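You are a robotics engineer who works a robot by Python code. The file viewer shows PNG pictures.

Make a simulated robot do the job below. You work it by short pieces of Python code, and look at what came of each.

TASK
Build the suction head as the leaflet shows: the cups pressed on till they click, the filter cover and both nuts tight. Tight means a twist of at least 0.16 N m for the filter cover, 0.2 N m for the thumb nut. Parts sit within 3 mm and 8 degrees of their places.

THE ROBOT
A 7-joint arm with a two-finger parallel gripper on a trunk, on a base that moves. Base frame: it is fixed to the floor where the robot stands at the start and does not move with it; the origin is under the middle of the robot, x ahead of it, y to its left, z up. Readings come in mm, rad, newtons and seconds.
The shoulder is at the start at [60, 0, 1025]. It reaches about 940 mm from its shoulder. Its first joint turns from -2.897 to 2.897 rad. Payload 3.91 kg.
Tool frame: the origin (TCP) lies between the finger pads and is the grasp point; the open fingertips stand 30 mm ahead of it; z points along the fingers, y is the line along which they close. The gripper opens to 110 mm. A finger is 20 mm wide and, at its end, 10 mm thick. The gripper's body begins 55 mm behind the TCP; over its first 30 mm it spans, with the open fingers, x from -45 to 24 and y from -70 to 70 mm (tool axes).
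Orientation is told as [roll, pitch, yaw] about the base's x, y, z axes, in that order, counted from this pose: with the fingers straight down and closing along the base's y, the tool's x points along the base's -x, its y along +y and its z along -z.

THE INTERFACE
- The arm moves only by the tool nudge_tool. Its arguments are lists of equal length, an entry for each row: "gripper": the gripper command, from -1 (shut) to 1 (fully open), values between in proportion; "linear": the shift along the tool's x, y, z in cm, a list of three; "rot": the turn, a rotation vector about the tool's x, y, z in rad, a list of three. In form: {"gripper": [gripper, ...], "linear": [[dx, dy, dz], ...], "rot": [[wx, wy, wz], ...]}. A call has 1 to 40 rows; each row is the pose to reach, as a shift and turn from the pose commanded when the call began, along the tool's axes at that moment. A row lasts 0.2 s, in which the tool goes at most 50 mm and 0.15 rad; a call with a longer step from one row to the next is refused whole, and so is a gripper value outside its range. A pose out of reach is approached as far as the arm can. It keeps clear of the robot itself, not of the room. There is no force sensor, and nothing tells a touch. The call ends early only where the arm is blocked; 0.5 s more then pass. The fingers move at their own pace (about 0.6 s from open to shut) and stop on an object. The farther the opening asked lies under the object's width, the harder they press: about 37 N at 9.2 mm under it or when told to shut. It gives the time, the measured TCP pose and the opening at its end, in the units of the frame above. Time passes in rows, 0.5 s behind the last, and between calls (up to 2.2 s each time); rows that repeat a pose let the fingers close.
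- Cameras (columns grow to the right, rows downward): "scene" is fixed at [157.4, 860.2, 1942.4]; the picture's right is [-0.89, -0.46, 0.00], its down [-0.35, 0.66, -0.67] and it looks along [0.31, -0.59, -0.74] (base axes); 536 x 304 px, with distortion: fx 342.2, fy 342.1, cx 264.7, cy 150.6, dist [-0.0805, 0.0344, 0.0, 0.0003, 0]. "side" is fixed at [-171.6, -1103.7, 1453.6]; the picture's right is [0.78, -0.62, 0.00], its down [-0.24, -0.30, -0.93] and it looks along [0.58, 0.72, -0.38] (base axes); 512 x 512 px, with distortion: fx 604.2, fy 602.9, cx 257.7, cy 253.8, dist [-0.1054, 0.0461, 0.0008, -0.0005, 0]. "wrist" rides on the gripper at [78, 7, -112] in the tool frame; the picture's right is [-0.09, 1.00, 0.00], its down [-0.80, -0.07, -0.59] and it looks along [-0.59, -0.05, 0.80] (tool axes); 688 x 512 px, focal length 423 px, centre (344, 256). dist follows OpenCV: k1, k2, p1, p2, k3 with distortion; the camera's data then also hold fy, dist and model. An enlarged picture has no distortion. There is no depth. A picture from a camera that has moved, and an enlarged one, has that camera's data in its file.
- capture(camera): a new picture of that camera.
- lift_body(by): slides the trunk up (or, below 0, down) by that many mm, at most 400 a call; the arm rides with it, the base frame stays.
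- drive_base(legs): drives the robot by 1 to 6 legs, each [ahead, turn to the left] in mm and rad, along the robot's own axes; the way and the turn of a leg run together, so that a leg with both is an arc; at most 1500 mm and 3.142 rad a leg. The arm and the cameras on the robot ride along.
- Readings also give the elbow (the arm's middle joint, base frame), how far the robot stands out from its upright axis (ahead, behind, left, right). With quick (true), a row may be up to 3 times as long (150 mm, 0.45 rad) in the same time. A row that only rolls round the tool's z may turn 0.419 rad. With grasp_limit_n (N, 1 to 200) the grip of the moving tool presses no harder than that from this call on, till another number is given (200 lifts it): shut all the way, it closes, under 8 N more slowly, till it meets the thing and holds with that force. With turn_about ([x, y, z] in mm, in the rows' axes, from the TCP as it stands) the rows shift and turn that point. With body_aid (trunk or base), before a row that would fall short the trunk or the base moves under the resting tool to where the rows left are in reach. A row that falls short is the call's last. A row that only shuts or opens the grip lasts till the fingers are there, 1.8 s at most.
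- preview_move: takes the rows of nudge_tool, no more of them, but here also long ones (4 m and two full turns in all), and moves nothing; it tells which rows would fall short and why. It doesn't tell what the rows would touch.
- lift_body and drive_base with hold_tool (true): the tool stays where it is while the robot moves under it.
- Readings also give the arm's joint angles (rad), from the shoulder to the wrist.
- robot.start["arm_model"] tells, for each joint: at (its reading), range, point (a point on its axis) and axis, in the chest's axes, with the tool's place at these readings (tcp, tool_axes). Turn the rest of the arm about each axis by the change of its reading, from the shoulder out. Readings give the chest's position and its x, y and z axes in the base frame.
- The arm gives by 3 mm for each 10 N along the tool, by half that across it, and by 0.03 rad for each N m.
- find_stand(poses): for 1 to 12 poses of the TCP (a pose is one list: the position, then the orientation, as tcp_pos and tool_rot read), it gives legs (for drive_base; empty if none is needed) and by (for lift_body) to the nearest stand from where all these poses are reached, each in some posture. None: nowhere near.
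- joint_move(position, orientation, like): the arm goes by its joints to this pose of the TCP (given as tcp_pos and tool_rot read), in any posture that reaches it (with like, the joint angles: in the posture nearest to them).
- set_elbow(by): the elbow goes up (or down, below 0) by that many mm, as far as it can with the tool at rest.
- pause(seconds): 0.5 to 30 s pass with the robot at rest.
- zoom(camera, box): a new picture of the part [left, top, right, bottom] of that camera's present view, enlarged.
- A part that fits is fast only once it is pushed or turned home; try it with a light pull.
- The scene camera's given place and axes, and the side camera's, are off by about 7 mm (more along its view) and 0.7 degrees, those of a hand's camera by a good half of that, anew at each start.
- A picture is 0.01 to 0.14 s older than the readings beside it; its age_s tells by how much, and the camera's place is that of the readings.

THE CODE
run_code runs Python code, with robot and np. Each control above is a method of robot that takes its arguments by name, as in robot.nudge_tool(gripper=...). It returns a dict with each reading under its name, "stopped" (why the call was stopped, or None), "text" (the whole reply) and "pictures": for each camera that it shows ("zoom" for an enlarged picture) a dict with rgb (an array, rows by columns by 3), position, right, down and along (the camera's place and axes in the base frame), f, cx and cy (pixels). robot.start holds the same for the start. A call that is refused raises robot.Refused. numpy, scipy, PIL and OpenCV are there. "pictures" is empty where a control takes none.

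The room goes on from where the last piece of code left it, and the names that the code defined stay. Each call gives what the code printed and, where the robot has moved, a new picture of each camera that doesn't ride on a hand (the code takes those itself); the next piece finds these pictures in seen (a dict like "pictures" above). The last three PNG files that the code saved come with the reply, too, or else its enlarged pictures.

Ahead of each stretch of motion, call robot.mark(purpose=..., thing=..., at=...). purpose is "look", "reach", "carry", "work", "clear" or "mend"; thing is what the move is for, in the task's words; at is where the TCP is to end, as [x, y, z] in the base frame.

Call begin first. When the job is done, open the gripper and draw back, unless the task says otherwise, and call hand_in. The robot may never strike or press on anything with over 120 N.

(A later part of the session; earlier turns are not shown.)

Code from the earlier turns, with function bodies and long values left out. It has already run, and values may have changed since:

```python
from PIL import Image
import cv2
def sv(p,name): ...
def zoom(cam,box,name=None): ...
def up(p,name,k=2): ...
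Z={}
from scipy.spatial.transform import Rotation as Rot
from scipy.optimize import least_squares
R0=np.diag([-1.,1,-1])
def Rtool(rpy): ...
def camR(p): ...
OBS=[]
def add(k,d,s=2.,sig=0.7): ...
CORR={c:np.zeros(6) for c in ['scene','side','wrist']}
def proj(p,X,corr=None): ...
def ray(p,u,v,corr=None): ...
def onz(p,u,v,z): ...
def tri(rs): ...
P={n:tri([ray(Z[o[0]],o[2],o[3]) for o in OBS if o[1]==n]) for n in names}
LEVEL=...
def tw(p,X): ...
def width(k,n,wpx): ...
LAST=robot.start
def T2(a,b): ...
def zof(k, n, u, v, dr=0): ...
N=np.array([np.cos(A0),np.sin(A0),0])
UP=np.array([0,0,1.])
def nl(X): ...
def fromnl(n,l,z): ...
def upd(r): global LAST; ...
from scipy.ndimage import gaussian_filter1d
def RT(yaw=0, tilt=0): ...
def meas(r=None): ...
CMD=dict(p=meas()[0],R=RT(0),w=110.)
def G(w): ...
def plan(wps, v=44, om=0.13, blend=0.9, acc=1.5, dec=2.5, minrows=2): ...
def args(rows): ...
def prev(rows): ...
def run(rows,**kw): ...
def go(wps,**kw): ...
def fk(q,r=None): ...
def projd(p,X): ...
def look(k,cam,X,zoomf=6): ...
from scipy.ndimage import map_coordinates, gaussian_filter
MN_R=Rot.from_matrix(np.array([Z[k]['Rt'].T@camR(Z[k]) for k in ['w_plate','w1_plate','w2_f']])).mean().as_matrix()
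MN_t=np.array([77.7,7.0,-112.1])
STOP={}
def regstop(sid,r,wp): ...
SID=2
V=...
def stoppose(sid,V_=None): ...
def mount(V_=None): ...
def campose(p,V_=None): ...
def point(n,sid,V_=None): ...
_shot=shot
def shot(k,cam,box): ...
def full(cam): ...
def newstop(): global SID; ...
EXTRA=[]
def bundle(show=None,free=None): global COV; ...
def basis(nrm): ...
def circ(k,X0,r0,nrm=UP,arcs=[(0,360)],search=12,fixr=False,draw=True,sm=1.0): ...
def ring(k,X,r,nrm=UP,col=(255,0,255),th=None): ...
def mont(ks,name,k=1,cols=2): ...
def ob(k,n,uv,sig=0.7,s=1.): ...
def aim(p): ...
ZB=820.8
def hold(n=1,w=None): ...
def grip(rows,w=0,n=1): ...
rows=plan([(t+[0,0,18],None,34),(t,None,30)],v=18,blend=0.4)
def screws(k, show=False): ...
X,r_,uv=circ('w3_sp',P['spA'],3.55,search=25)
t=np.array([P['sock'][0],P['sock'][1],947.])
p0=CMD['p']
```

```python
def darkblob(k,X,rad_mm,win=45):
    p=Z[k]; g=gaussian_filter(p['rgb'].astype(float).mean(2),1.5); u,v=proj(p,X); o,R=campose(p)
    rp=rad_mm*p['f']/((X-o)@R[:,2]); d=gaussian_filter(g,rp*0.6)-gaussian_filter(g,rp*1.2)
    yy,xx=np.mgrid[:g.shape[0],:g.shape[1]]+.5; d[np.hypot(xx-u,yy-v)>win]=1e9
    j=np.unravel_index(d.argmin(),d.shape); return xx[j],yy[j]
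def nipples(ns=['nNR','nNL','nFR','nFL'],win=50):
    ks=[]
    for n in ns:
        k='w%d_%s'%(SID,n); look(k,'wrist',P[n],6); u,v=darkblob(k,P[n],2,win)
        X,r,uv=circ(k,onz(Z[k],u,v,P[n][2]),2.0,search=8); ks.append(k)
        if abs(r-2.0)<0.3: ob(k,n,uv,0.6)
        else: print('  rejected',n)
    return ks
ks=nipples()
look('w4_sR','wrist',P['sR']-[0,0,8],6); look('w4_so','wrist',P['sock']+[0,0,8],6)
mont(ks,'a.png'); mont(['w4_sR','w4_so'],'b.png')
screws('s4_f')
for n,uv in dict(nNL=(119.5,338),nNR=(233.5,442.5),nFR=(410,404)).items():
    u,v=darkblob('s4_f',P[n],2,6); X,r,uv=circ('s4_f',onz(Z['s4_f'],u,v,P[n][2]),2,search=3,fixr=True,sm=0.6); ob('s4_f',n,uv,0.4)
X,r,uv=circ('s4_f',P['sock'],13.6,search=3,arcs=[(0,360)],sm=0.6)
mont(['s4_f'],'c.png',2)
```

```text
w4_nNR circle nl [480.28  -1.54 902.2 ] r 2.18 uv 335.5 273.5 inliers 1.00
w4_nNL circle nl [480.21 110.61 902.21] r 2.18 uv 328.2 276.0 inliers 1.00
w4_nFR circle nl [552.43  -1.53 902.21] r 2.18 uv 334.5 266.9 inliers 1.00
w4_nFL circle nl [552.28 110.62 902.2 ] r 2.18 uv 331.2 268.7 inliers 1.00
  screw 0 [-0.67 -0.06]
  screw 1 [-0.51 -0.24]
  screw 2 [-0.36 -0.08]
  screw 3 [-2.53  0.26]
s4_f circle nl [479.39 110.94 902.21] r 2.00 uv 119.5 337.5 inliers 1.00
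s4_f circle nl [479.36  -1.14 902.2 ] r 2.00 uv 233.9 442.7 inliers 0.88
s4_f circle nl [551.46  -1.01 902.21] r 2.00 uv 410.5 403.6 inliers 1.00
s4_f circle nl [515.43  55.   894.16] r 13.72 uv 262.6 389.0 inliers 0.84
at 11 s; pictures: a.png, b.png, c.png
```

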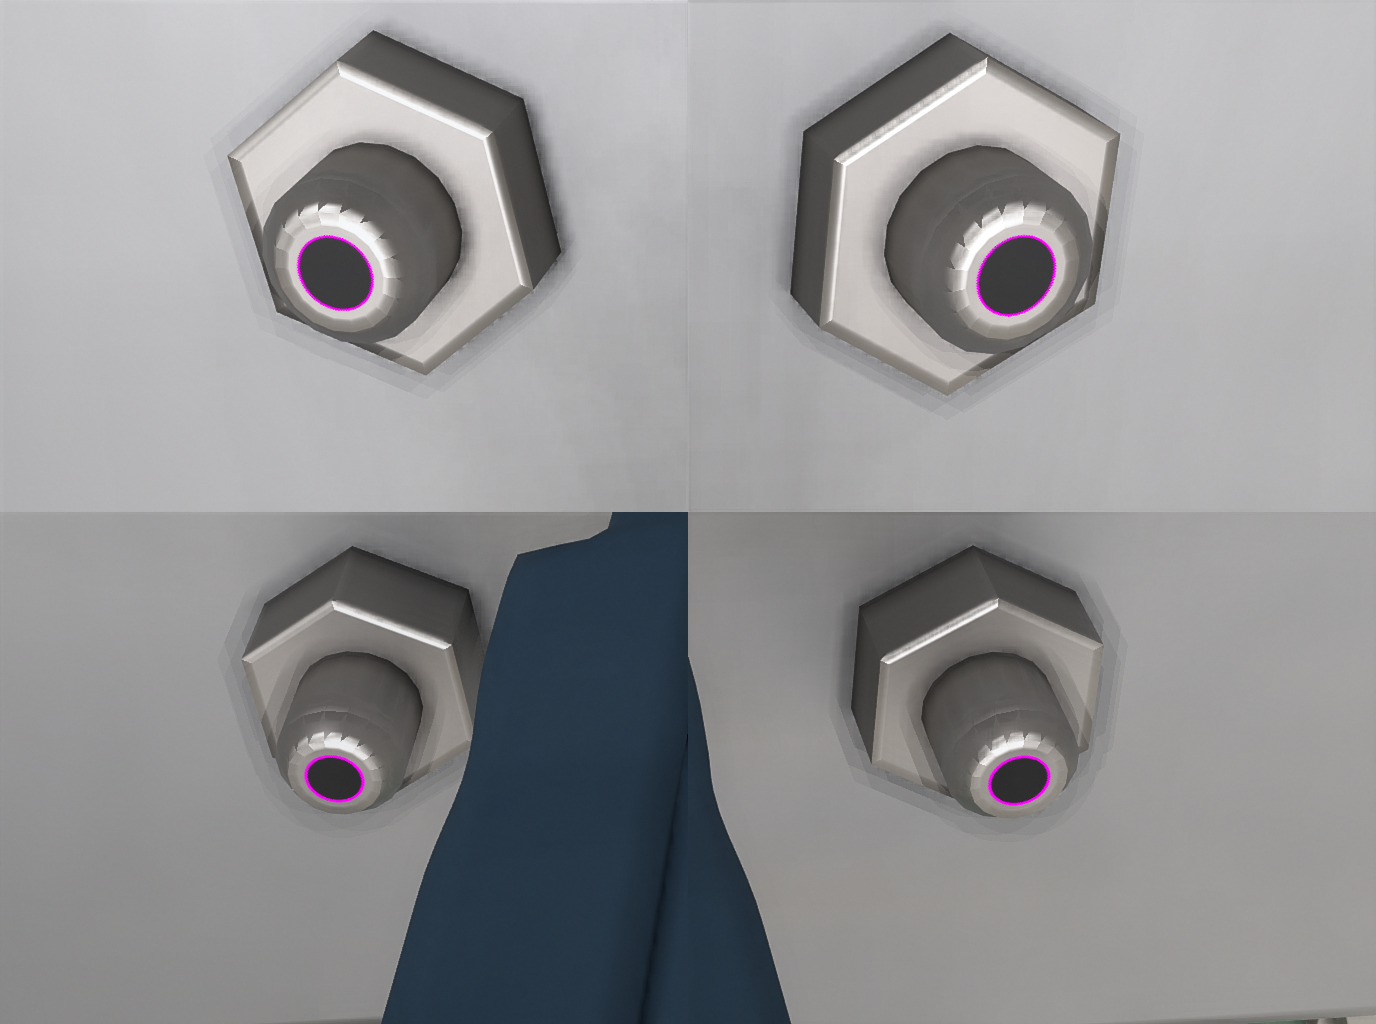

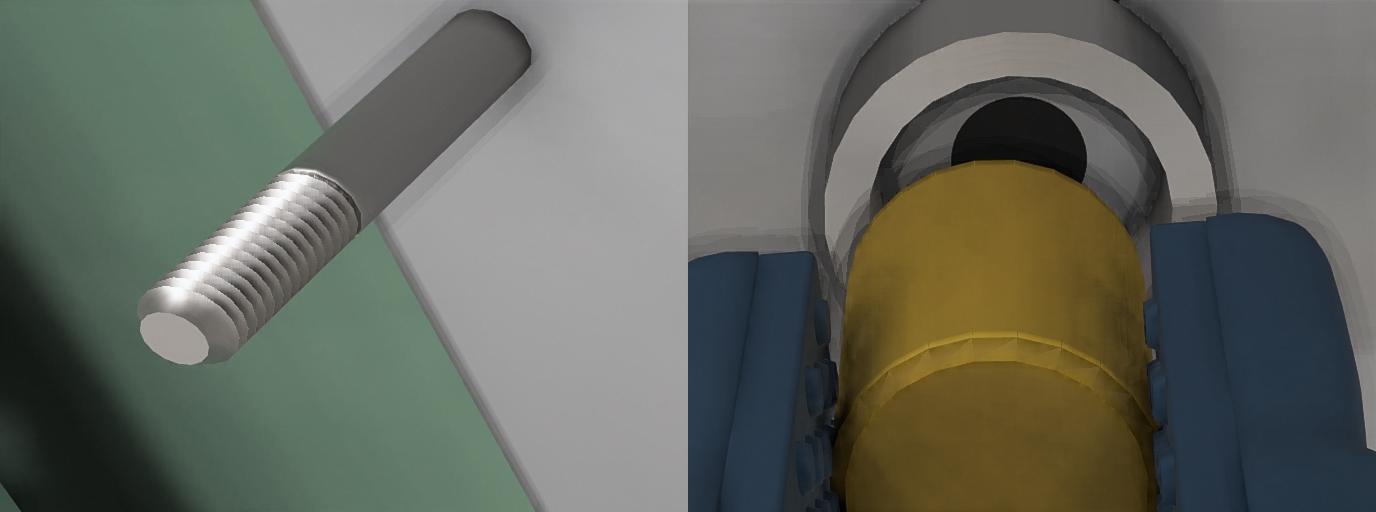

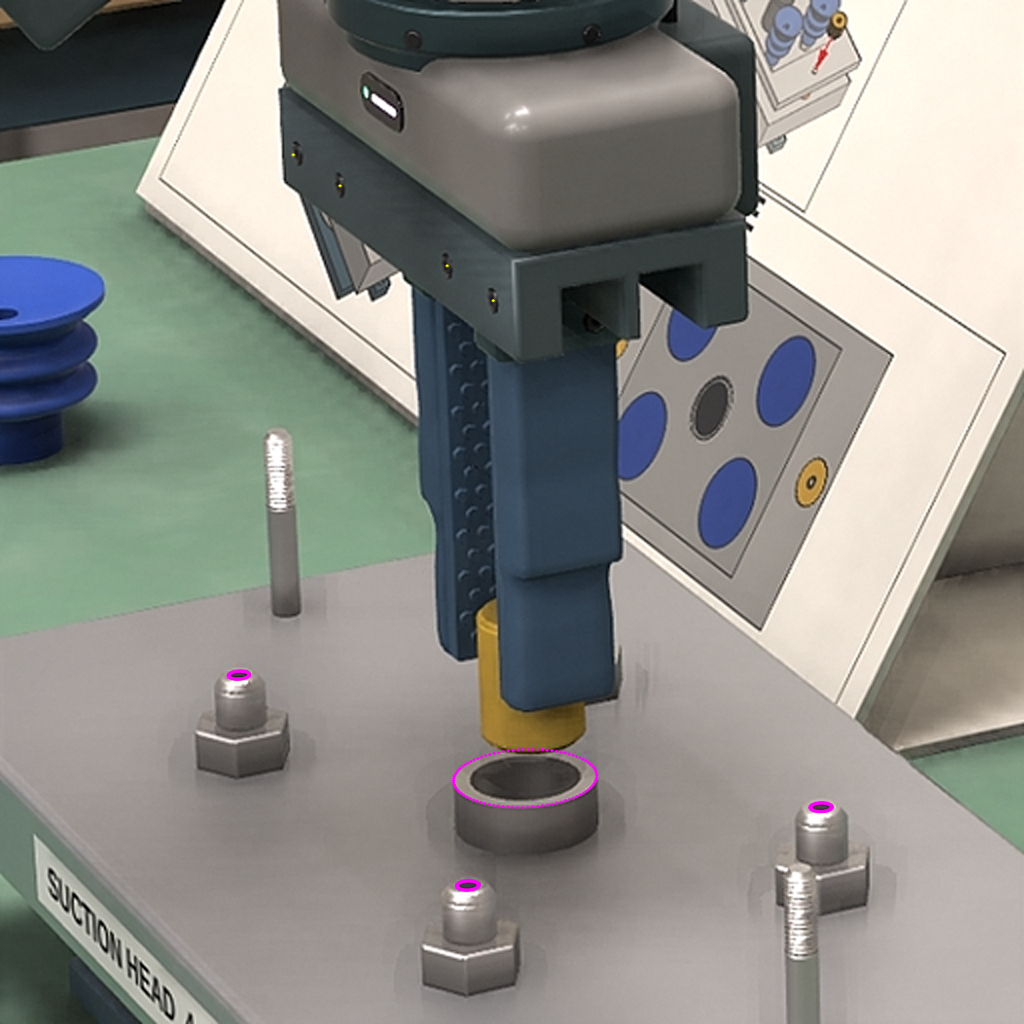

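```python
OBS[:]=[o for o in OBS if not(o[0]=='s4_f' and o[1]==('scr',3))]
X,r,uv=circ('w4_sR',onz(Z['w4_sR'],174,338,P['sR'][2]),2.0,search=5); ob('w4_sR','sR',uv,0.8)
def geo(W):
    a,b,c,d=W['nNR'],W['nNL'],W['nFR'],W['nFL']; C=(a+b+c+d)/4; l=(b+d-a-c)/2; n=(c+d-a-b)/2; lu=l/np.linalg.norm(l)
    return np.r_[(a+d-b-c)[:2],(W['sock']-C)[:2],(W['sL']-C-122*lu)[:2],(W['sR']-C+122*lu)[:2],(W['sLb']-W['sL'])[:2],(W['sRb']-W['sR'])[:2],n@lu,np.linalg.norm(l)-112,np.linalg.norm(n)-72]/0.05
EXTRA[:]=[(geo,['nNR','nNL','nFR','nFL','sock','sL','sR','sLb','sRb'])]
bundle([('s',4),'wrist','side','scene','nNR','nNL','nFR','nFL','sock','sL','sR','sLb','scr','fing'])
sp,sR=stoppose(SID); print('true',nl(sp),'-cmd',nl(sp-CMD['p']),1000*nl(Rot.from_matrix(sR@CMD['R'].T).as_rotvec()))
circ('w4_so',P['sock'],13.6,arcs=[(110,250)],search=6);circ('w4_so',P['sock'],10.7,arcs=[(120,240)],search=6)
ztop=sp[2]-(stoppose(3)[0][2]-P['filt'][2]); print(ztop)
Xt,r,uv=circ('w4_f',[sp[0],sp[1],ztop],9.0,arcs=[(100,260)],search=7)
Xt2,r,uv=circ('w4_f',[sp[0],sp[1],ztop-1],10.0,arcs=[(-60,60)],search=7,fixr=True)
Xb,r,uv=circ('w4_f',[sp[0],sp[1],ztop-23.3],10.0,arcs=[(110,250)],search=7,fixr=True)
ring('s4_f',Xb,10,th=np.radians(np.arange(150,330,6.)))
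circ('s4_f',Xb,10,arcs=[(160,330)],search=3,fixr=True,draw=False)
mont(['w4_f','w4_so'],'a.png');mont(['s4_f'],'b.png',2)
```

```text
w4_sR circle nl [516.63 -68.06 923.81] r 1.99 uv 174.5 338.7 inliers 1.00
scene [-0.25  2.23  0.62] [-6.26  0.6   0.47] sd [2.24 2.34 2.37] [1.57 1.51 1.33]
side [-2.12 -1.7  -2.25] [-1.59 -1.45  1.43] sd [1.08 0.93 1.15] [0.66 0.8  0.65]
wrist [-0.54 -1.5   0.41] [-1.95 -1.51 -4.58] sd [0.08 0.25 0.37] [0.96 0.8  0.52]
scr [ 23.19 -64.68  25.31  46.16] sd [0.17 0.38 0.06 0.1 ]
fing [ 9.9   0.91 29.78] sd [0.1  0.12 0.3 ]
sL [515.48 176.76 924.32] sd [0.44 0.43 0.53]
sLb [515.48 176.77 884.67] sd [0.44 0.43 0.58]
sR [515.63 -67.25 924.39] sd [0.41 0.43 0.52]
nNL [479.54 110.76 902.45] sd [0.42 0.43 0.51]
nFL [551.52 110.78 902.37] sd [0.41 0.44 0.52]
nNR [479.6   -1.26 902.41] sd [0.4  0.42 0.51]
nFR [551.58  -1.22 902.41] sd [0.4  0.43 0.51]
sock [515.55  54.77 894.32] sd [0.41 0.43 0.56]
('s', 4) [-0.44  0.24 -0.08] [1.12 1.72 0.26] sd [0.37 0.41 0.36] [0.97 0.93 0.91]
rms 0.4316675419571576
true [515.49  52.95 946.59] -cmd [ 0.38 -2.4  -0.41] [1.18 1.02 0.86]
w4_so circle nl [515.58  54.78 894.32] r 13.77 uv 332.5 220.5 inliers 1.00
w4_so circle nl [515.55  54.78 894.32] r 10.62 uv 332.5 220.1 inliers 1.00
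928.876216475823
w4_f circle nl [514.2   52.95 928.88] r 8.24 uv 317.5 359.9 inliers 0.56
w4_f circle nl [516.52  52.96 927.88] r 10.00 uv 319.7 376.3 inliers 1.00
w4_f circle nl [515.8   53.07 905.58] r 10.00 uv 319.9 252.8 inliers 0.87
s4_f circle nl [515.78  50.28 905.58] r 10.00 uv 266.9 366.2 inliers 0.91
at 11 s; pictures: a.png, b.png
```

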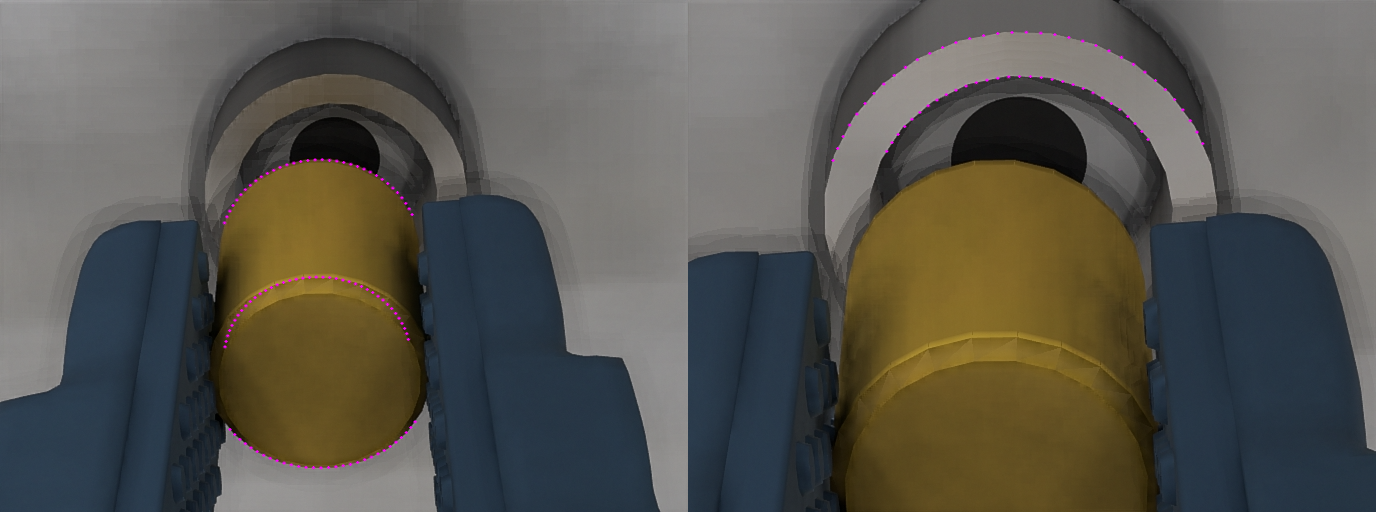

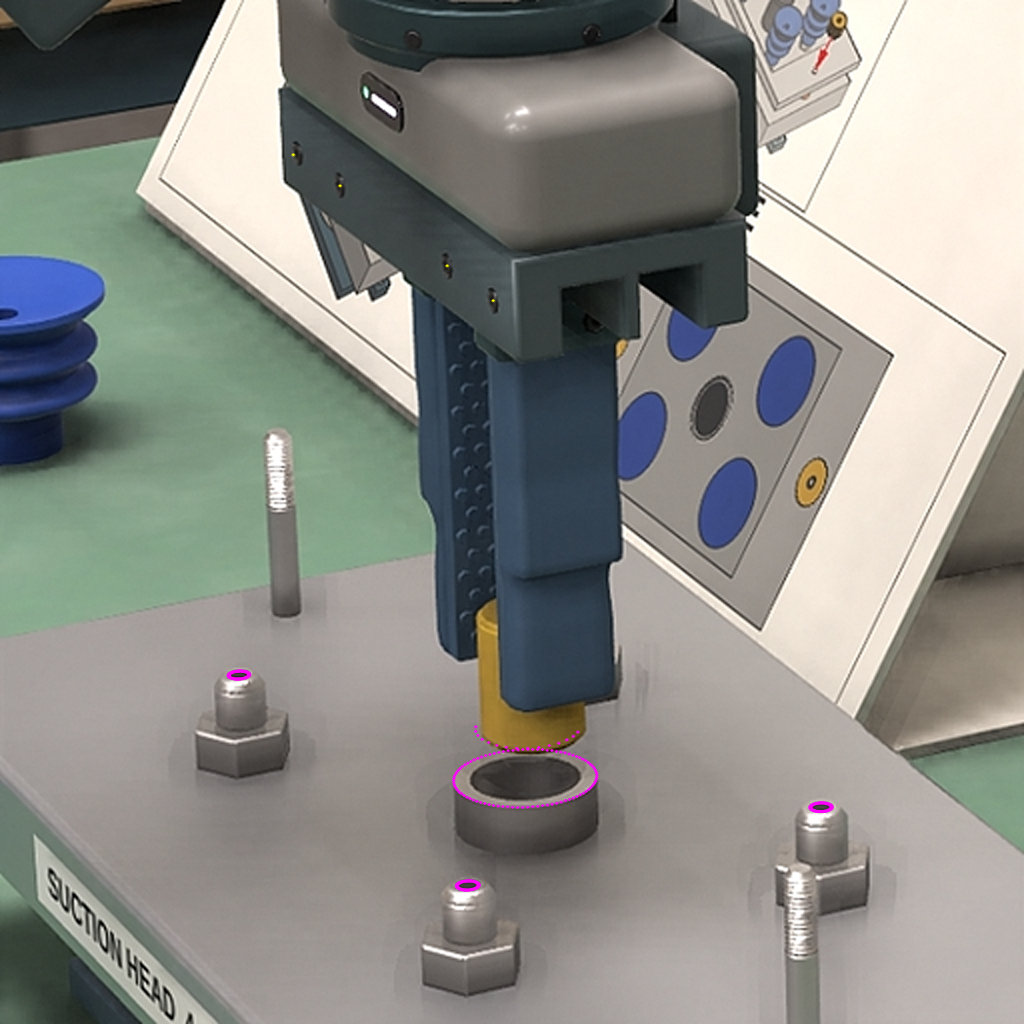

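```python
def track(ns=['nNR','nNL','nFR','nFL'],side=True,extra=[]):
    newstop(); ks=nipples(ns)
    if side:
        k='s%d_g'%SID; look(k,'side',STOP[SID]['p']+[0,0,5],6); screws(k)
    return ks
def state():
    sp,sR=stoppose(SID); print('true',nl(sp),'-cmd',nl(sp-CMD['p']),'rot',1000*nl(Rot.from_matrix(sR@CMD['R'].T).as_rotvec())); return sp,sR
def screws(k,show=False):
    p=Z[k]; g=p['rgb'].astype(float); out=[]
    for i in range(3):
        u,v=proj(p,point(('scr',i),p['sid']))
        o,R=campose(p); X=point(('scr',i),p['sid']); sR=stoppose(p['sid'])[1]
        if (o-X)@sR[:,0]/np.linalg.norm(o-X)<0.25: continue
        rad=int(round(4.5*p['f']/np.linalg.norm(X-o)))
        if not(rad+6<u<g.shape[1]-rad-6 and rad+6<v<g.shape[0]-rad-6): continue
        c=np.array([u,v])
        for it in range(3):
            x0,y0=int(c[0])-rad,int(c[1])-rad; w=g[y0:y0+2*rad+1,x0:x0+2*rad+1,1]; yy,xx=np.mgrid[y0:y0+2*rad+1,x0:x0+2*rad+1]+.5
            m=np.hypot(xx-c[0],yy-c[1])<rad*0.9; bg=np.percentile(w[m],65); d=np.clip(bg*0.85-w,0,bg*0.25)*m
            if d.sum()<=0: break
            c=np.array([(d*xx).sum(),(d*yy).sum()])/d.sum()
        else: out.append((i,c,c-[u,v]))
    if len(out)<3: return
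    med=np.median([o[2] for o in out],0); print('  screws',[o[2] for o in out])
    for i,c,e in out:
        if np.abs(e-med).max()<0.8: ob(k,('scr',i),c,0.6); p.setdefault('ov',[]).append((c[None],(255,255,0)))
t=CMD['p']+fromnl(-1.15,1.75,-7.5)
robot.mark(purpose='carry',thing='filter',at=[float(t[0]),float(t[1]),927])
r=go([(t,None,None)],v=6)
track(); bundle(); sp,sR=state()
look('w5_f','wrist',P['sock']+[0,0,12],5);look('s5_f','side',P['sock']+[0,0,12],10)
mont(['w5_f','s5_f'],'a.png')
```

```text
t 12.1 tcp [516.8 -32.6 940.6] nl [514.71  56.74 940.6 ] rot [0.002, 0.002, -0.172] w 18.8 stop None
   q [-0.337, 0.129, -0.209, 2.353, 0.047, 0.663, 0.089] elbow [270.6, -18.2, 1397.1] chest [127.1, -10.6, 1026.7]
   err nl [ 0.75 -0.36  1.1 ] rot(mrad, base) [2.31 1.63 0.79]
stop 5 nl [514.38  56.36 940.03] -cmd [ 0.42 -0.74  0.53] tcp-cam [0.66 0.76 1.14] rot-cmd [ 1.71 -0.12  0.46]
w5_nNR circle nl [479.85  -0.64 902.41] r 2.19 uv 355.6 259.6 inliers 1.00
w5_nNL circle nl [479.84 111.58 902.45] r 2.18 uv 358.0 260.3 inliers 1.00
w5_nFR circle nl [552.03  -0.66 902.41] r 2.18 uv 353.0 260.1 inliers 1.00
w5_nFL circle nl [552.03 111.6  902.37] r 2.18 uv 354.5 260.8 inliers 1.00
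  screws [array([ 0.35, -0.32]), array([ 0.54, -0.56]), array([0.92, 0.13])]
rms 0.4637858712999868
true [514.27  55.83 939.95] -cmd [ 0.31 -1.27  0.45] rot [0.92 1.26 0.4 ]
at 12 s; pictures: scene, side, a.png
```

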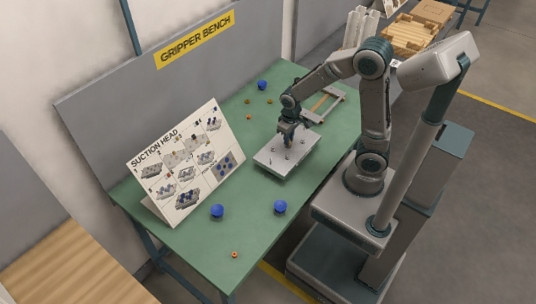

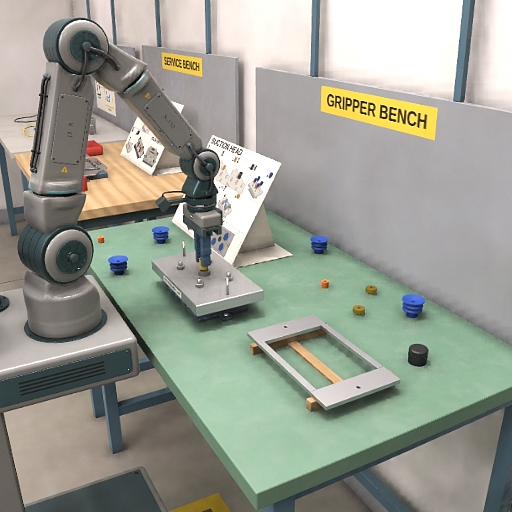

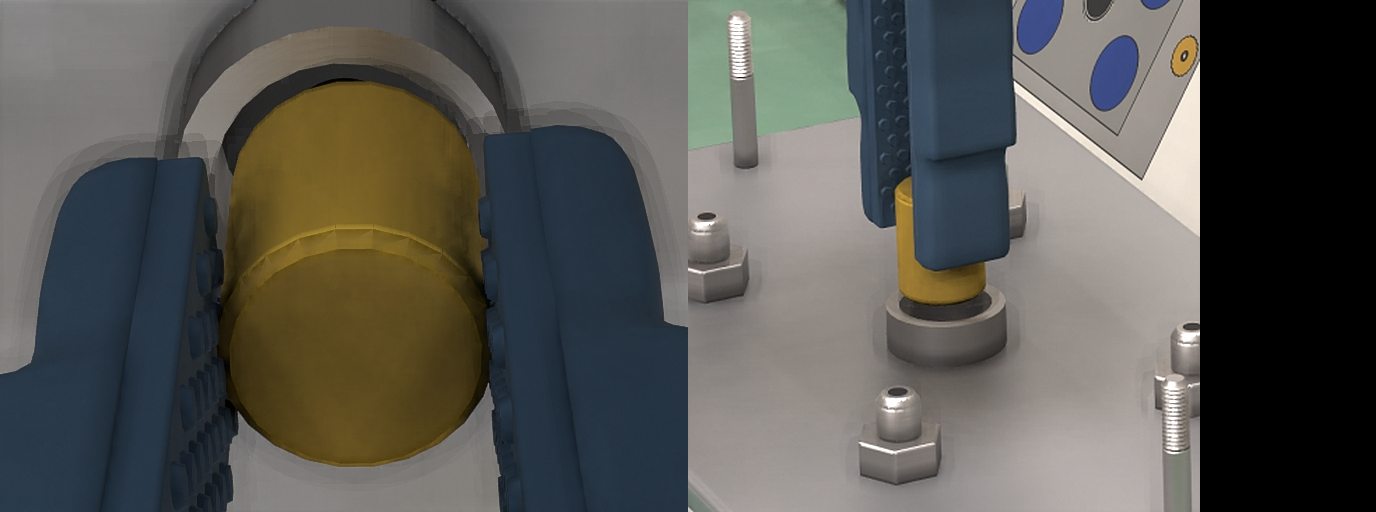

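```python
print(nl(P['sock']))
c=CMD['p'].copy()
a=c+fromnl(0.1,-1.5,-1.5); b=a.copy(); b[2]=926.6
rows=[(a,CMD['R'],0)]+[(a+(b-a)*s,CMD['R'],0) for s in (0.1,0.35,0.65,0.9,1)]
r=run(rows)
track(); bundle(); sp,sR=state()
look('w6_f','wrist',P['sock']+[0,0,5],5);look('s6_f','side',P['sock']+[0,0,12],10)
mont(['w6_f','s6_f'],'a.png')
```

```text
[515.66  54.91 894.35]
t 13.5 tcp [515.8 -34.2 927.6] nl [514.    54.99 927.6 ] rot [0.002, 0.002, -0.172] w 18.8 stop None
   q [-0.33, 0.159, -0.208, 2.365, 0.059, 0.623, 0.073] elbow [282.0, -14.9, 1395.8] chest [127.1, -10.5, 1026.7]
   err nl [-0.06 -0.61  1.  ] rot(mrad, base) [2.31 1.63 0.79]
stop 6 nl [513.87  55.23 927.32] -cmd [-0.19 -0.38  0.72] tcp-cam [ 0.25 -0.47  0.56] rot-cmd [1.09 0.11 0.23]
w6_nNR circle nl [478.71  -0.21 902.48] r 2.18 uv 354.6 236.9 inliers 1.00
w6_nNL circle nl [478.73 111.54 902.51] r 2.18 uv 358.8 236.7 inliers 1.00
w6_nFR circle nl [550.54  -0.23 902.47] r 2.17 uv 351.9 243.4 inliers 1.00
w6_nFL circle nl [550.55 111.51 902.44] r 2.17 uv 354.3 243.1 inliers 1.00
  screws [array([ 2.25, -1.27]), array([ 2.5 , -1.14]), array([ 2.51, -0.93])]
rms 0.46060848108037117
true [514.59  54.67 927.62] -cmd [ 0.52 -0.93  1.02] rot [0.63 0.16 0.36]
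at 14 s; pictures: scene, side, a.png
```

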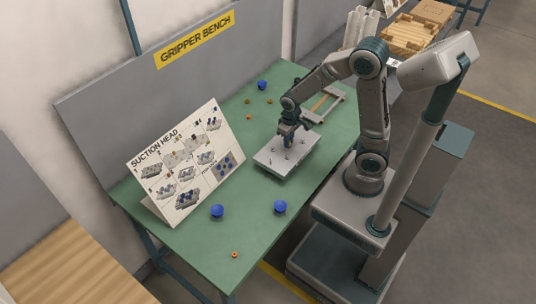

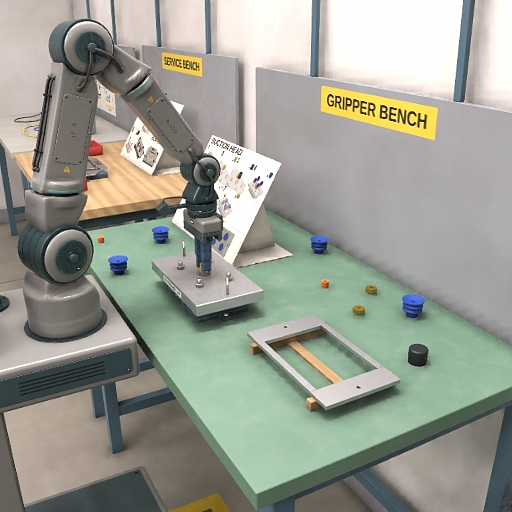

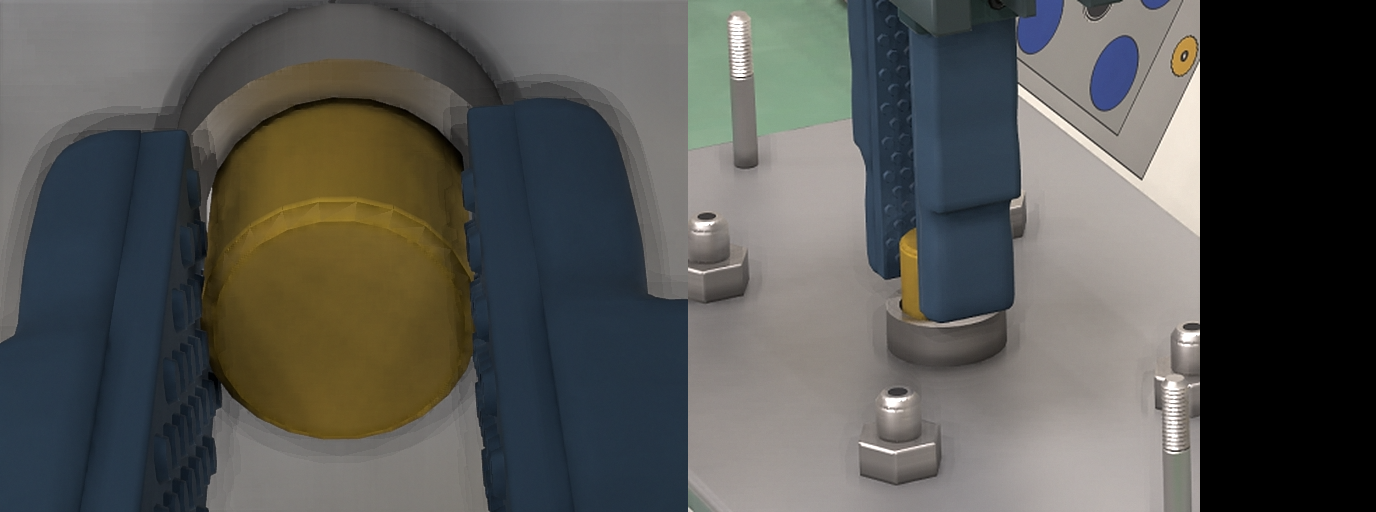

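```python
look('s6_cov','side',P['cover']-[0,0,12],10);look('c6_cov','scene',P['cover']-[0,0,12],10);mont(['s6_cov','c6_cov'],'b.png',[1.3,1.3])
c=CMD['p'].copy()
robot.mark(purpose='clear',thing='filter',at=[float(c[0]),float(c[1]),985])
r=run([(c,CMD['R'],32),(c+[0,0,4],CMD['R'],32),(c+[0,0,24],CMD['R'],34)][:1])
cv=P['cover']; t=np.array([cv[0],cv[1],905.])
rows=plan([(c+[0,0,45],None,36,30),(fromnl(560,-20,1000),RT(0.35),45),(fromnl(745,-360,975),RT(1.35),62),(t,RT(1.5),62,30)],om=0.135)
prev(rows)
robot.mark(purpose='reach',thing='filter cover',at=[float(cv[0]),float(cv[1]),862])
r=run(rows); newstop()
look('w7_c','wrist',cv-[0,0,10],3);look('s7_g','side',STOP[SID]['p']+[0,0,-5],5);look('c7_g','scene',STOP[SID]['p']+[0,0,0],6);look('s7_p','side',P['sock'],10)
mont(['w7_c','s7_g','c7_g','s7_p'],'a.png'); up(full('wrist'),'c.png',1.5)
```

```text
t 14.1 tcp [516.9 -34.5 926.4] nl [515.13  54.88 926.4 ] rot [0.002, 0.002, -0.172] w 31.7 stop None
   q [-0.33, 0.162, -0.208, 2.367, 0.061, 0.62, 0.073] elbow [285.0, -14.7, 1394.0] chest [127.2, -10.6, 1026.6]
   err nl [ 1.07 -0.72 -0.2 ] rot(mrad, base) [2.31 1.63 0.79]
18 rows; every row is in reach
t 18.2 tcp [ 685.6 -518.2  905.6] nl [ 764.48 -392.61  905.6 ] rot [0.001, 0.001, 1.329] w 62.3 stop None
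   q [0.567, 1.101, -0.119, 0.731, 0.108, 1.312, -2.152] elbow [448.6, -267.2, 1160.0] chest [127.4, -10.7, 1026.3]
   err nl [ 1.16 -0.93  0.6 ] rot(mrad, base) [-0.73  1.21  1.79]
stop 7 nl [ 764.51 -392.36  905.79] -cmd [ 1.19 -0.68  0.79] tcp-cam [-0.06 -0.5  -0.37] rot-cmd [-0.21 -0.71  2.07]
at 18 s; pictures: scene, side, b.png, a.png, c.png
```

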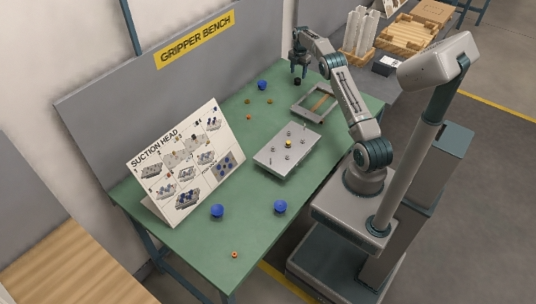

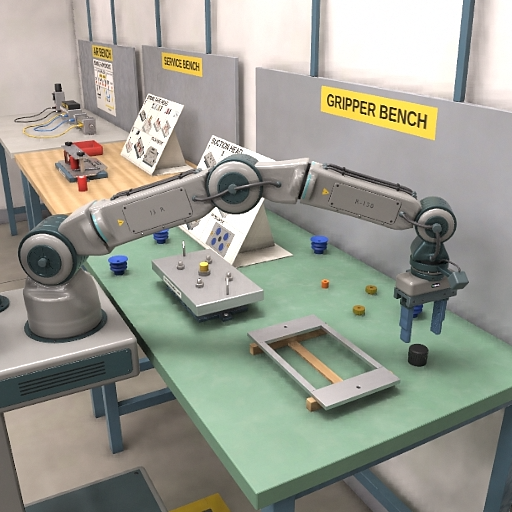

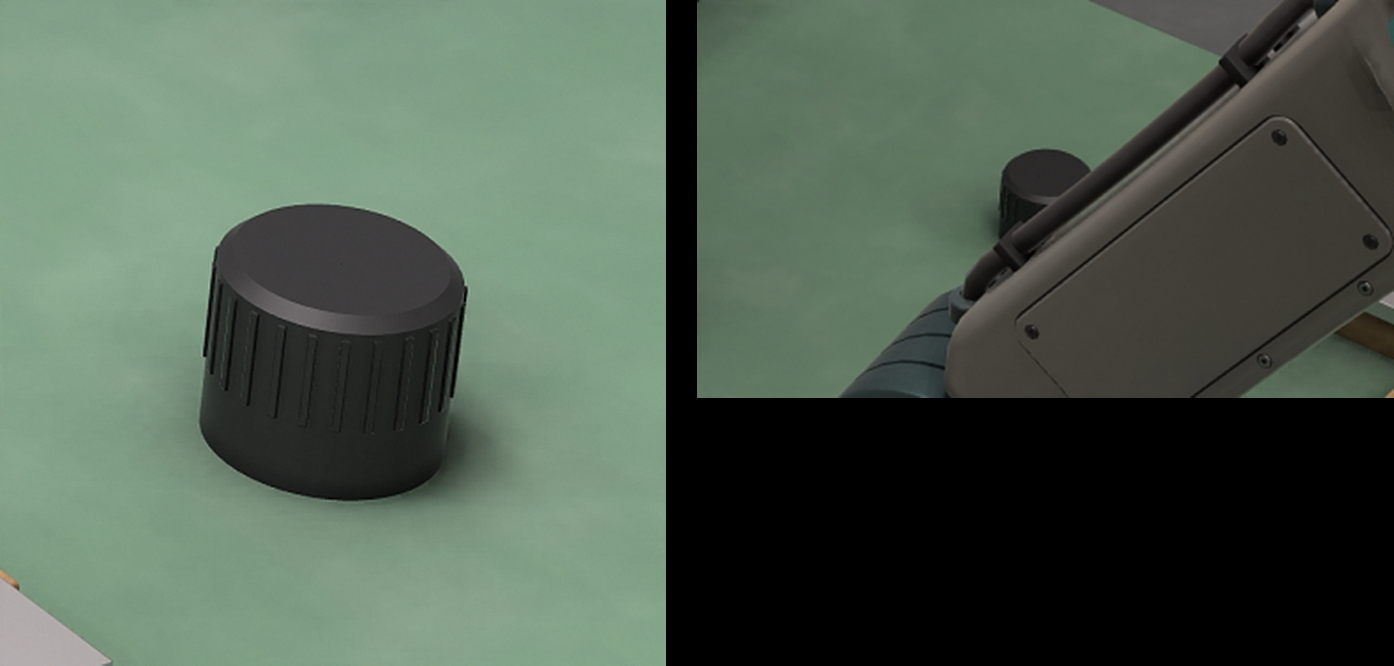

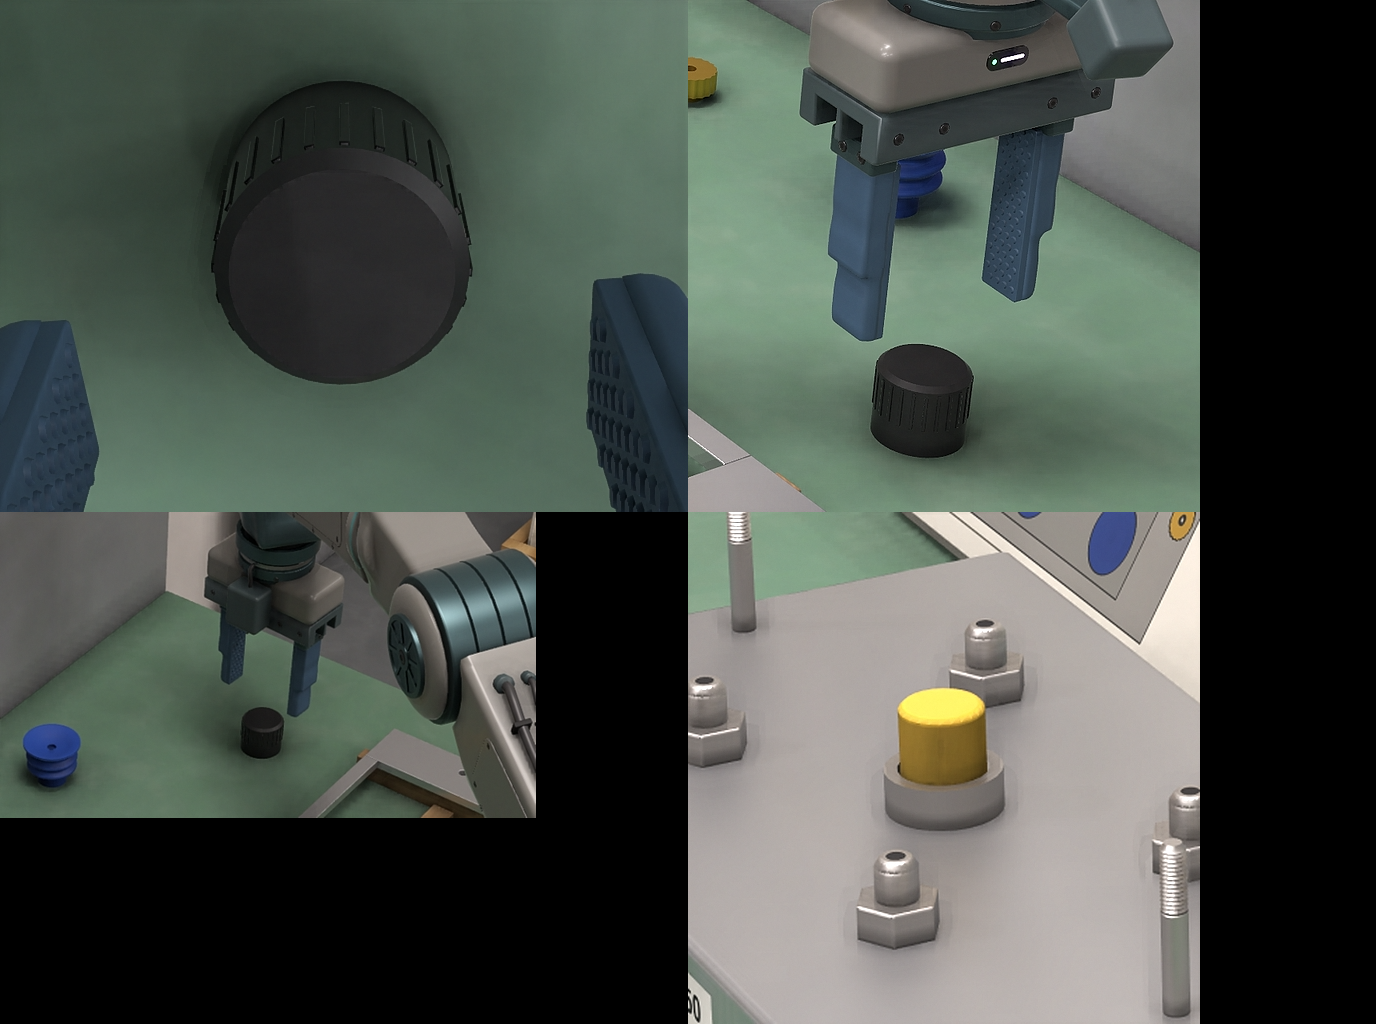

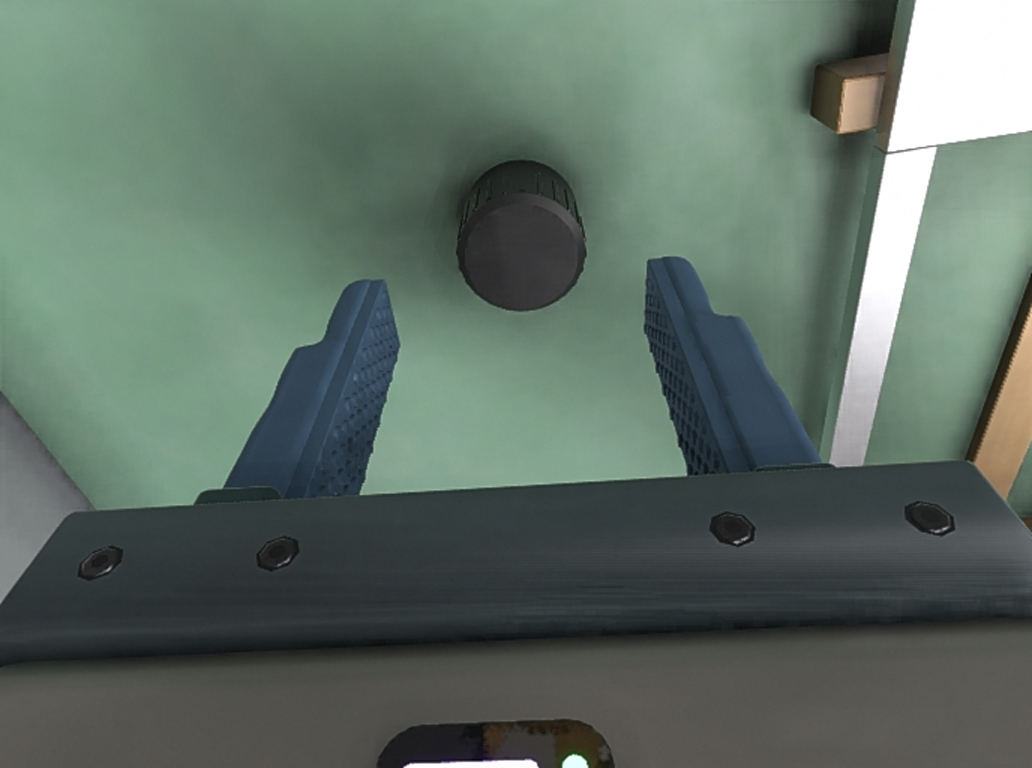

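```python
screws('s7_g')
X,r,uv=circ('w7_c',onz(Z['w7_c'],342,274,cv[2]),17,arcs=[(190,350)],search=6); 
ob('w7_c','cover',uv,1.)
X1,r1,uv=circ('s6_cov',onz(Z['s6_cov'],341/1.3,262/1.3,cv[2]),17,arcs=[(170,330)],search=4); ob('s6_cov','cover',uv,0.7)
look('w7_fr','wrist',P['fFR'],6)
OBS[:]=[o for o in OBS if not(o[1]=='cover' and o[0] in('s_parts',))]
bundle(['cover','wrist',('s',7)]); sp,sR=state(); cv=P['cover']
circ('w7_c',cv-[0,0,2],19,arcs=[(20,160)],search=6)
circ('w7_c',[cv[0],cv[1],ZB+0.3],19,arcs=[(210,330)],search=6,fixr=True)
circ('s6_cov',[cv[0],cv[1],ZB+0.3],19,arcs=[(130,290)],search=6,fixr=True)
circ('s7_p',P['sock']+[0,0,14.3],9,arcs=[(0,360)],search=4)
mont(['w7_c','s6_cov','s7_p','w7_fr'],'a.png')
```

```text
screws [array([-2.24,  0.52]), array([-1.95,  0.31]), array([-1.63,  0.33])]
w7_c circle nl [ 762.81 -394.41  850.64] r 16.31 uv 345.2 267.4 inliers 0.36
s6_cov circle nl [ 765.08 -392.9   850.64] r 15.92 uv 271.5 201.1 inliers 0.39
wrist [-0.51 -1.34  0.62] [-0.87 -1.91 -4.46] sd [0.08 0.24 0.36] [0.83 0.75 0.5 ]
cover [ 763.27 -394.62  851.87] sd [0.55 0.46 0.59]
('s', 7) [ 0.54  0.75 -0.83] [-0.69 -0.57  0.  ] sd [0.51 0.46 0.39] [1.07 1.14 1.17]
rms 0.4965022291755544
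true [ 764.92 -391.52  904.96] -cmd [ 1.59  0.15 -0.04] rot [-0.79 -1.39  2.08]
w7_c circle nl [ 763.88 -392.97  849.87] r 18.12 uv 341.8 272.4 inliers 0.96
w7_c circle nl [ 763.24 -394.69  821.1 ] r 19.00 uv 343.8 184.0 inliers 0.43
s6_cov circle nl [ 763.17 -393.51  821.1 ] r 19.00 uv 250.8 332.7 inliers 0.69
s7_p circle nl [516.12  56.36 908.64] r 9.97 uv 253.5 195.8 inliers 0.69
at 18 s; pictures: a.png
```

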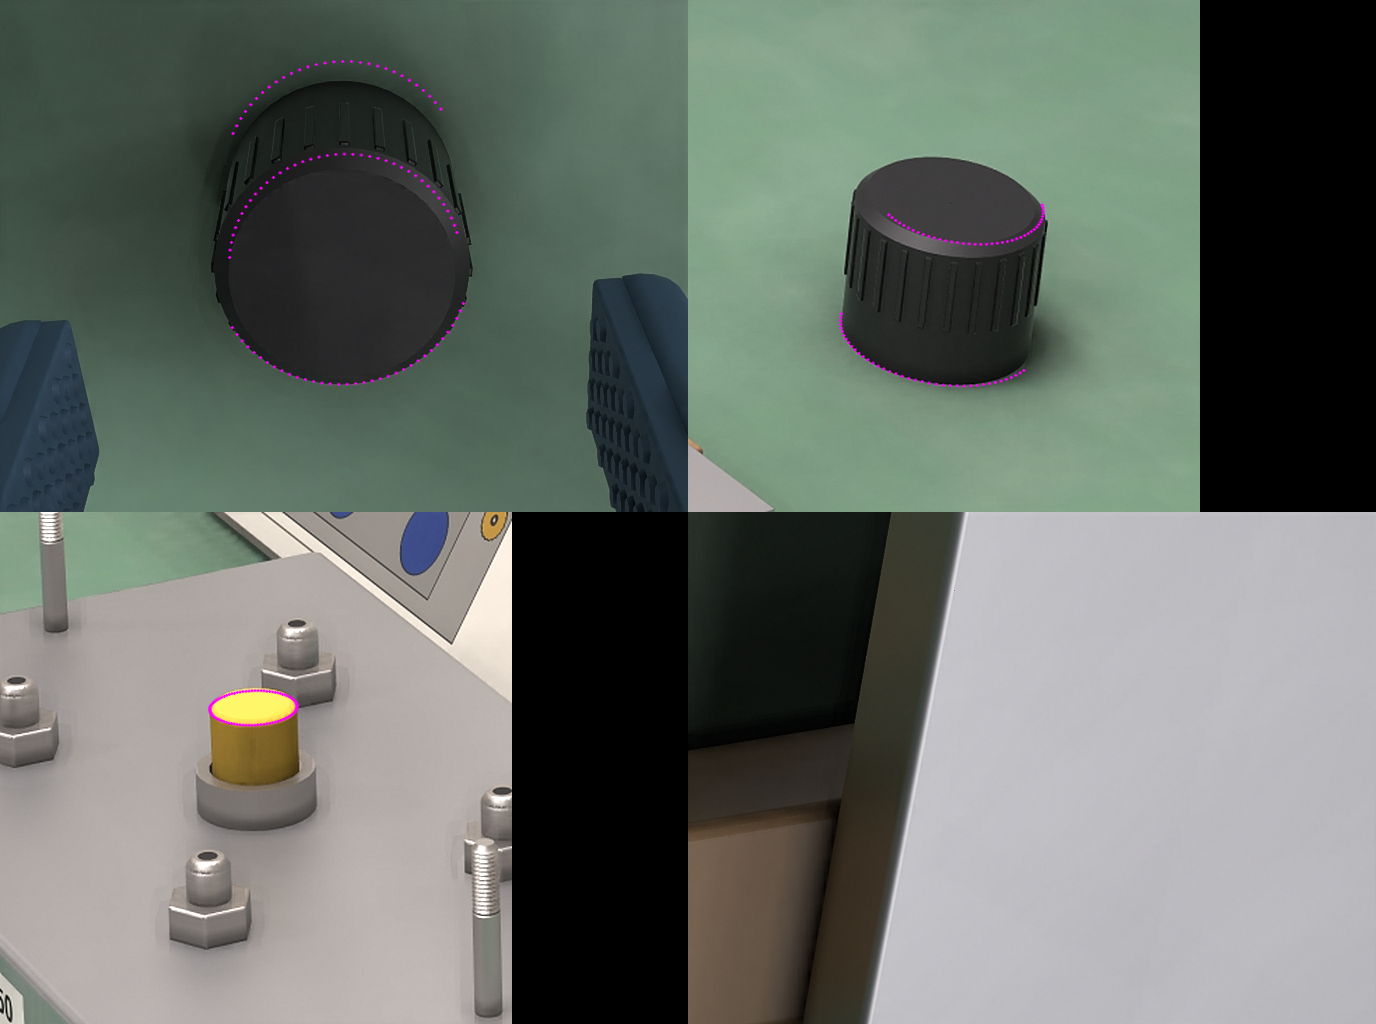

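```python
OBS[:]=[o for o in OBS if not(o[1]=='cover' and o[0] in('w7_c','s6_cov'))]
for k in ['w7_c','s6_cov']: Z[k]['ov']=[]
X,r,uv=circ('w7_c',onz(Z['w7_c'],342,278,850.6),16.2,arcs=[(170,370)],search=5,sm=1.3); ob('w7_c','cover',uv,1.)
X1,r1,uv=circ('s6_cov',onz(Z['s6_cov'],340/1.3,260/1.3,850.6),16.2,arcs=[(-30,330)],search=3,fixr=True); ob('s6_cov','cover',uv,0.7)
bundle(['cover','wrist',('s',7)]); sp,sR=state(); cv=P['cover']
circ('w7_c',cv-[0,0,2],18.2,arcs=[(20,160)],search=6)
circ('w7_c',[cv[0],cv[1],ZB+0.3],18.2,arcs=[(210,330)],search=8,fixr=True)
circ('s6_cov',[cv[0],cv[1],ZB+0.3],18.2,arcs=[(130,290)],search=6,fixr=True)
mont(['w7_c','s6_cov'],'a.png')
```

```text
w7_c circle nl [ 763.98 -392.23  850.6 ] r 15.98 uv 341.9 279.5 inliers 0.92
s6_cov circle nl [ 763.95 -391.72  850.6 ] r 16.20 uv 262.5 199.0 inliers 0.78
wrist [-0.55 -1.43  0.66] [-1.46 -1.48 -4.51] sd [0.08 0.24 0.36] [0.83 0.75 0.5 ]
cover [ 763.4  -392.46  851.24] sd [0.55 0.46 0.59]
('s', 7) [-0.    0.54 -0.32] [0.31 0.03 0.06] sd [0.51 0.46 0.39] [1.07 1.14 1.17]
rms 0.46246309697723686
true [ 764.42 -391.82  905.46] -cmd [ 1.09 -0.15  0.46] rot [ 0.09 -0.63  2.13]
w7_c circle nl [ 763.39 -392.62  849.24] r 18.22 uv 341.9 272.6 inliers 0.93
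w7_c circle nl [ 763.4  -392.72  821.1 ] r 18.20 uv 341.1 196.3 inliers 0.90
s6_cov circle nl [ 762.53 -393.48  821.1 ] r 18.20 uv 247.4 334.1 inliers 1.00
at 18 s; pictures: a.png
```

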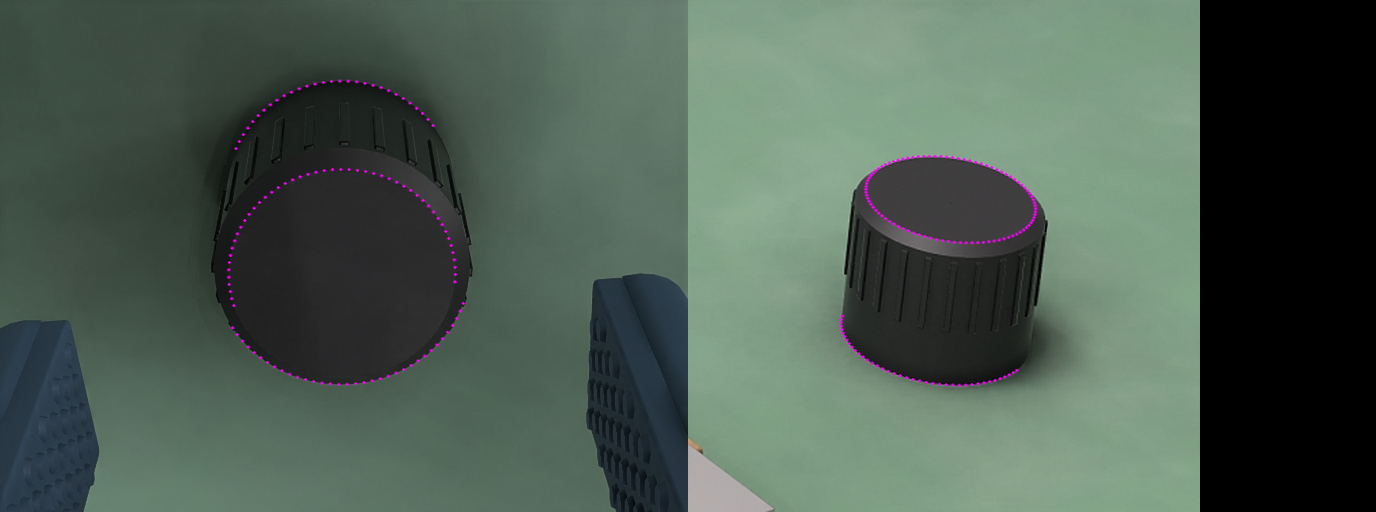

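```python
t=aim([cv[0],cv[1]-0.1,861.])
robot.mark(purpose='reach',thing='filter cover',at=[float(x) for x in t])
rows=plan([(t+[0,0,20],None,52),(t,None,46)],v=18,blend=0.4)
r=run(grip(rows),grasp_limit_n=15)
newstop()
look('w8_c','wrist',cv-[0,0,10],2.5);look('s8_g','side',STOP[SID]['p']+[0,0,15],5);screws('s8_g')
X,r_,uv=circ('w8_c',cv,16.05,arcs=[(200,340),(30,150)],search=8,sm=1.3)
bundle(); sp,sR=state(); print('cover in tool',sR.T@(X-sp))
mont(['w8_c','s8_g'],'a.png')
t=np.array([P['sock'][0],P['sock'][1],957.]); p0=CMD['p']
rows=plan([(p0+[0,0,45],None,None,30),(fromnl(715,-300,985),RT(1.8),None),(fromnl(535,15,990),RT(2.8),None),(t,RT(2.9),None,25)])
prev(rows)
```

```text
t 20.4 tcp [ 683.3 -517.7  860.7] nl [ 762.13 -392.51  860.7 ] rot [0.002, 0.0, 1.329] w 36.1 stop None
   q [0.571, 1.141, -0.11, 0.78, 0.105, 1.225, -2.154] elbow [451.8, -271.3, 1147.4] chest [127.3, -10.8, 1026.3]
   err nl [-0.19 -0.1   0.16] rot(mrad, base) [0.48 1.94 1.79]
stop 8 nl [ 762.4  -392.44  860.38] -cmd [ 0.07 -0.02 -0.16] tcp-cam [-0.53 -0.15  0.65] rot-cmd [1.63 0.58 1.17]
  screws [array([-1.82,  0.39]), array([-1.46, -0.77]), array([-1.12, -0.59])]
w8_c circle nl [ 762.52 -391.47  851.24] r 16.34 uv 351.2 299.8 inliers 0.70
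rms 0.46004067361561113
true [ 762.21 -392.13  860.48] -cmd [-0.12  0.28 -0.06] rot [1.56 0.51 1.23]
cover in tool [-0.67 -0.27  9.25]
17 rows; every row is in reach
at 20 s; pictures: scene, side, a.png
```

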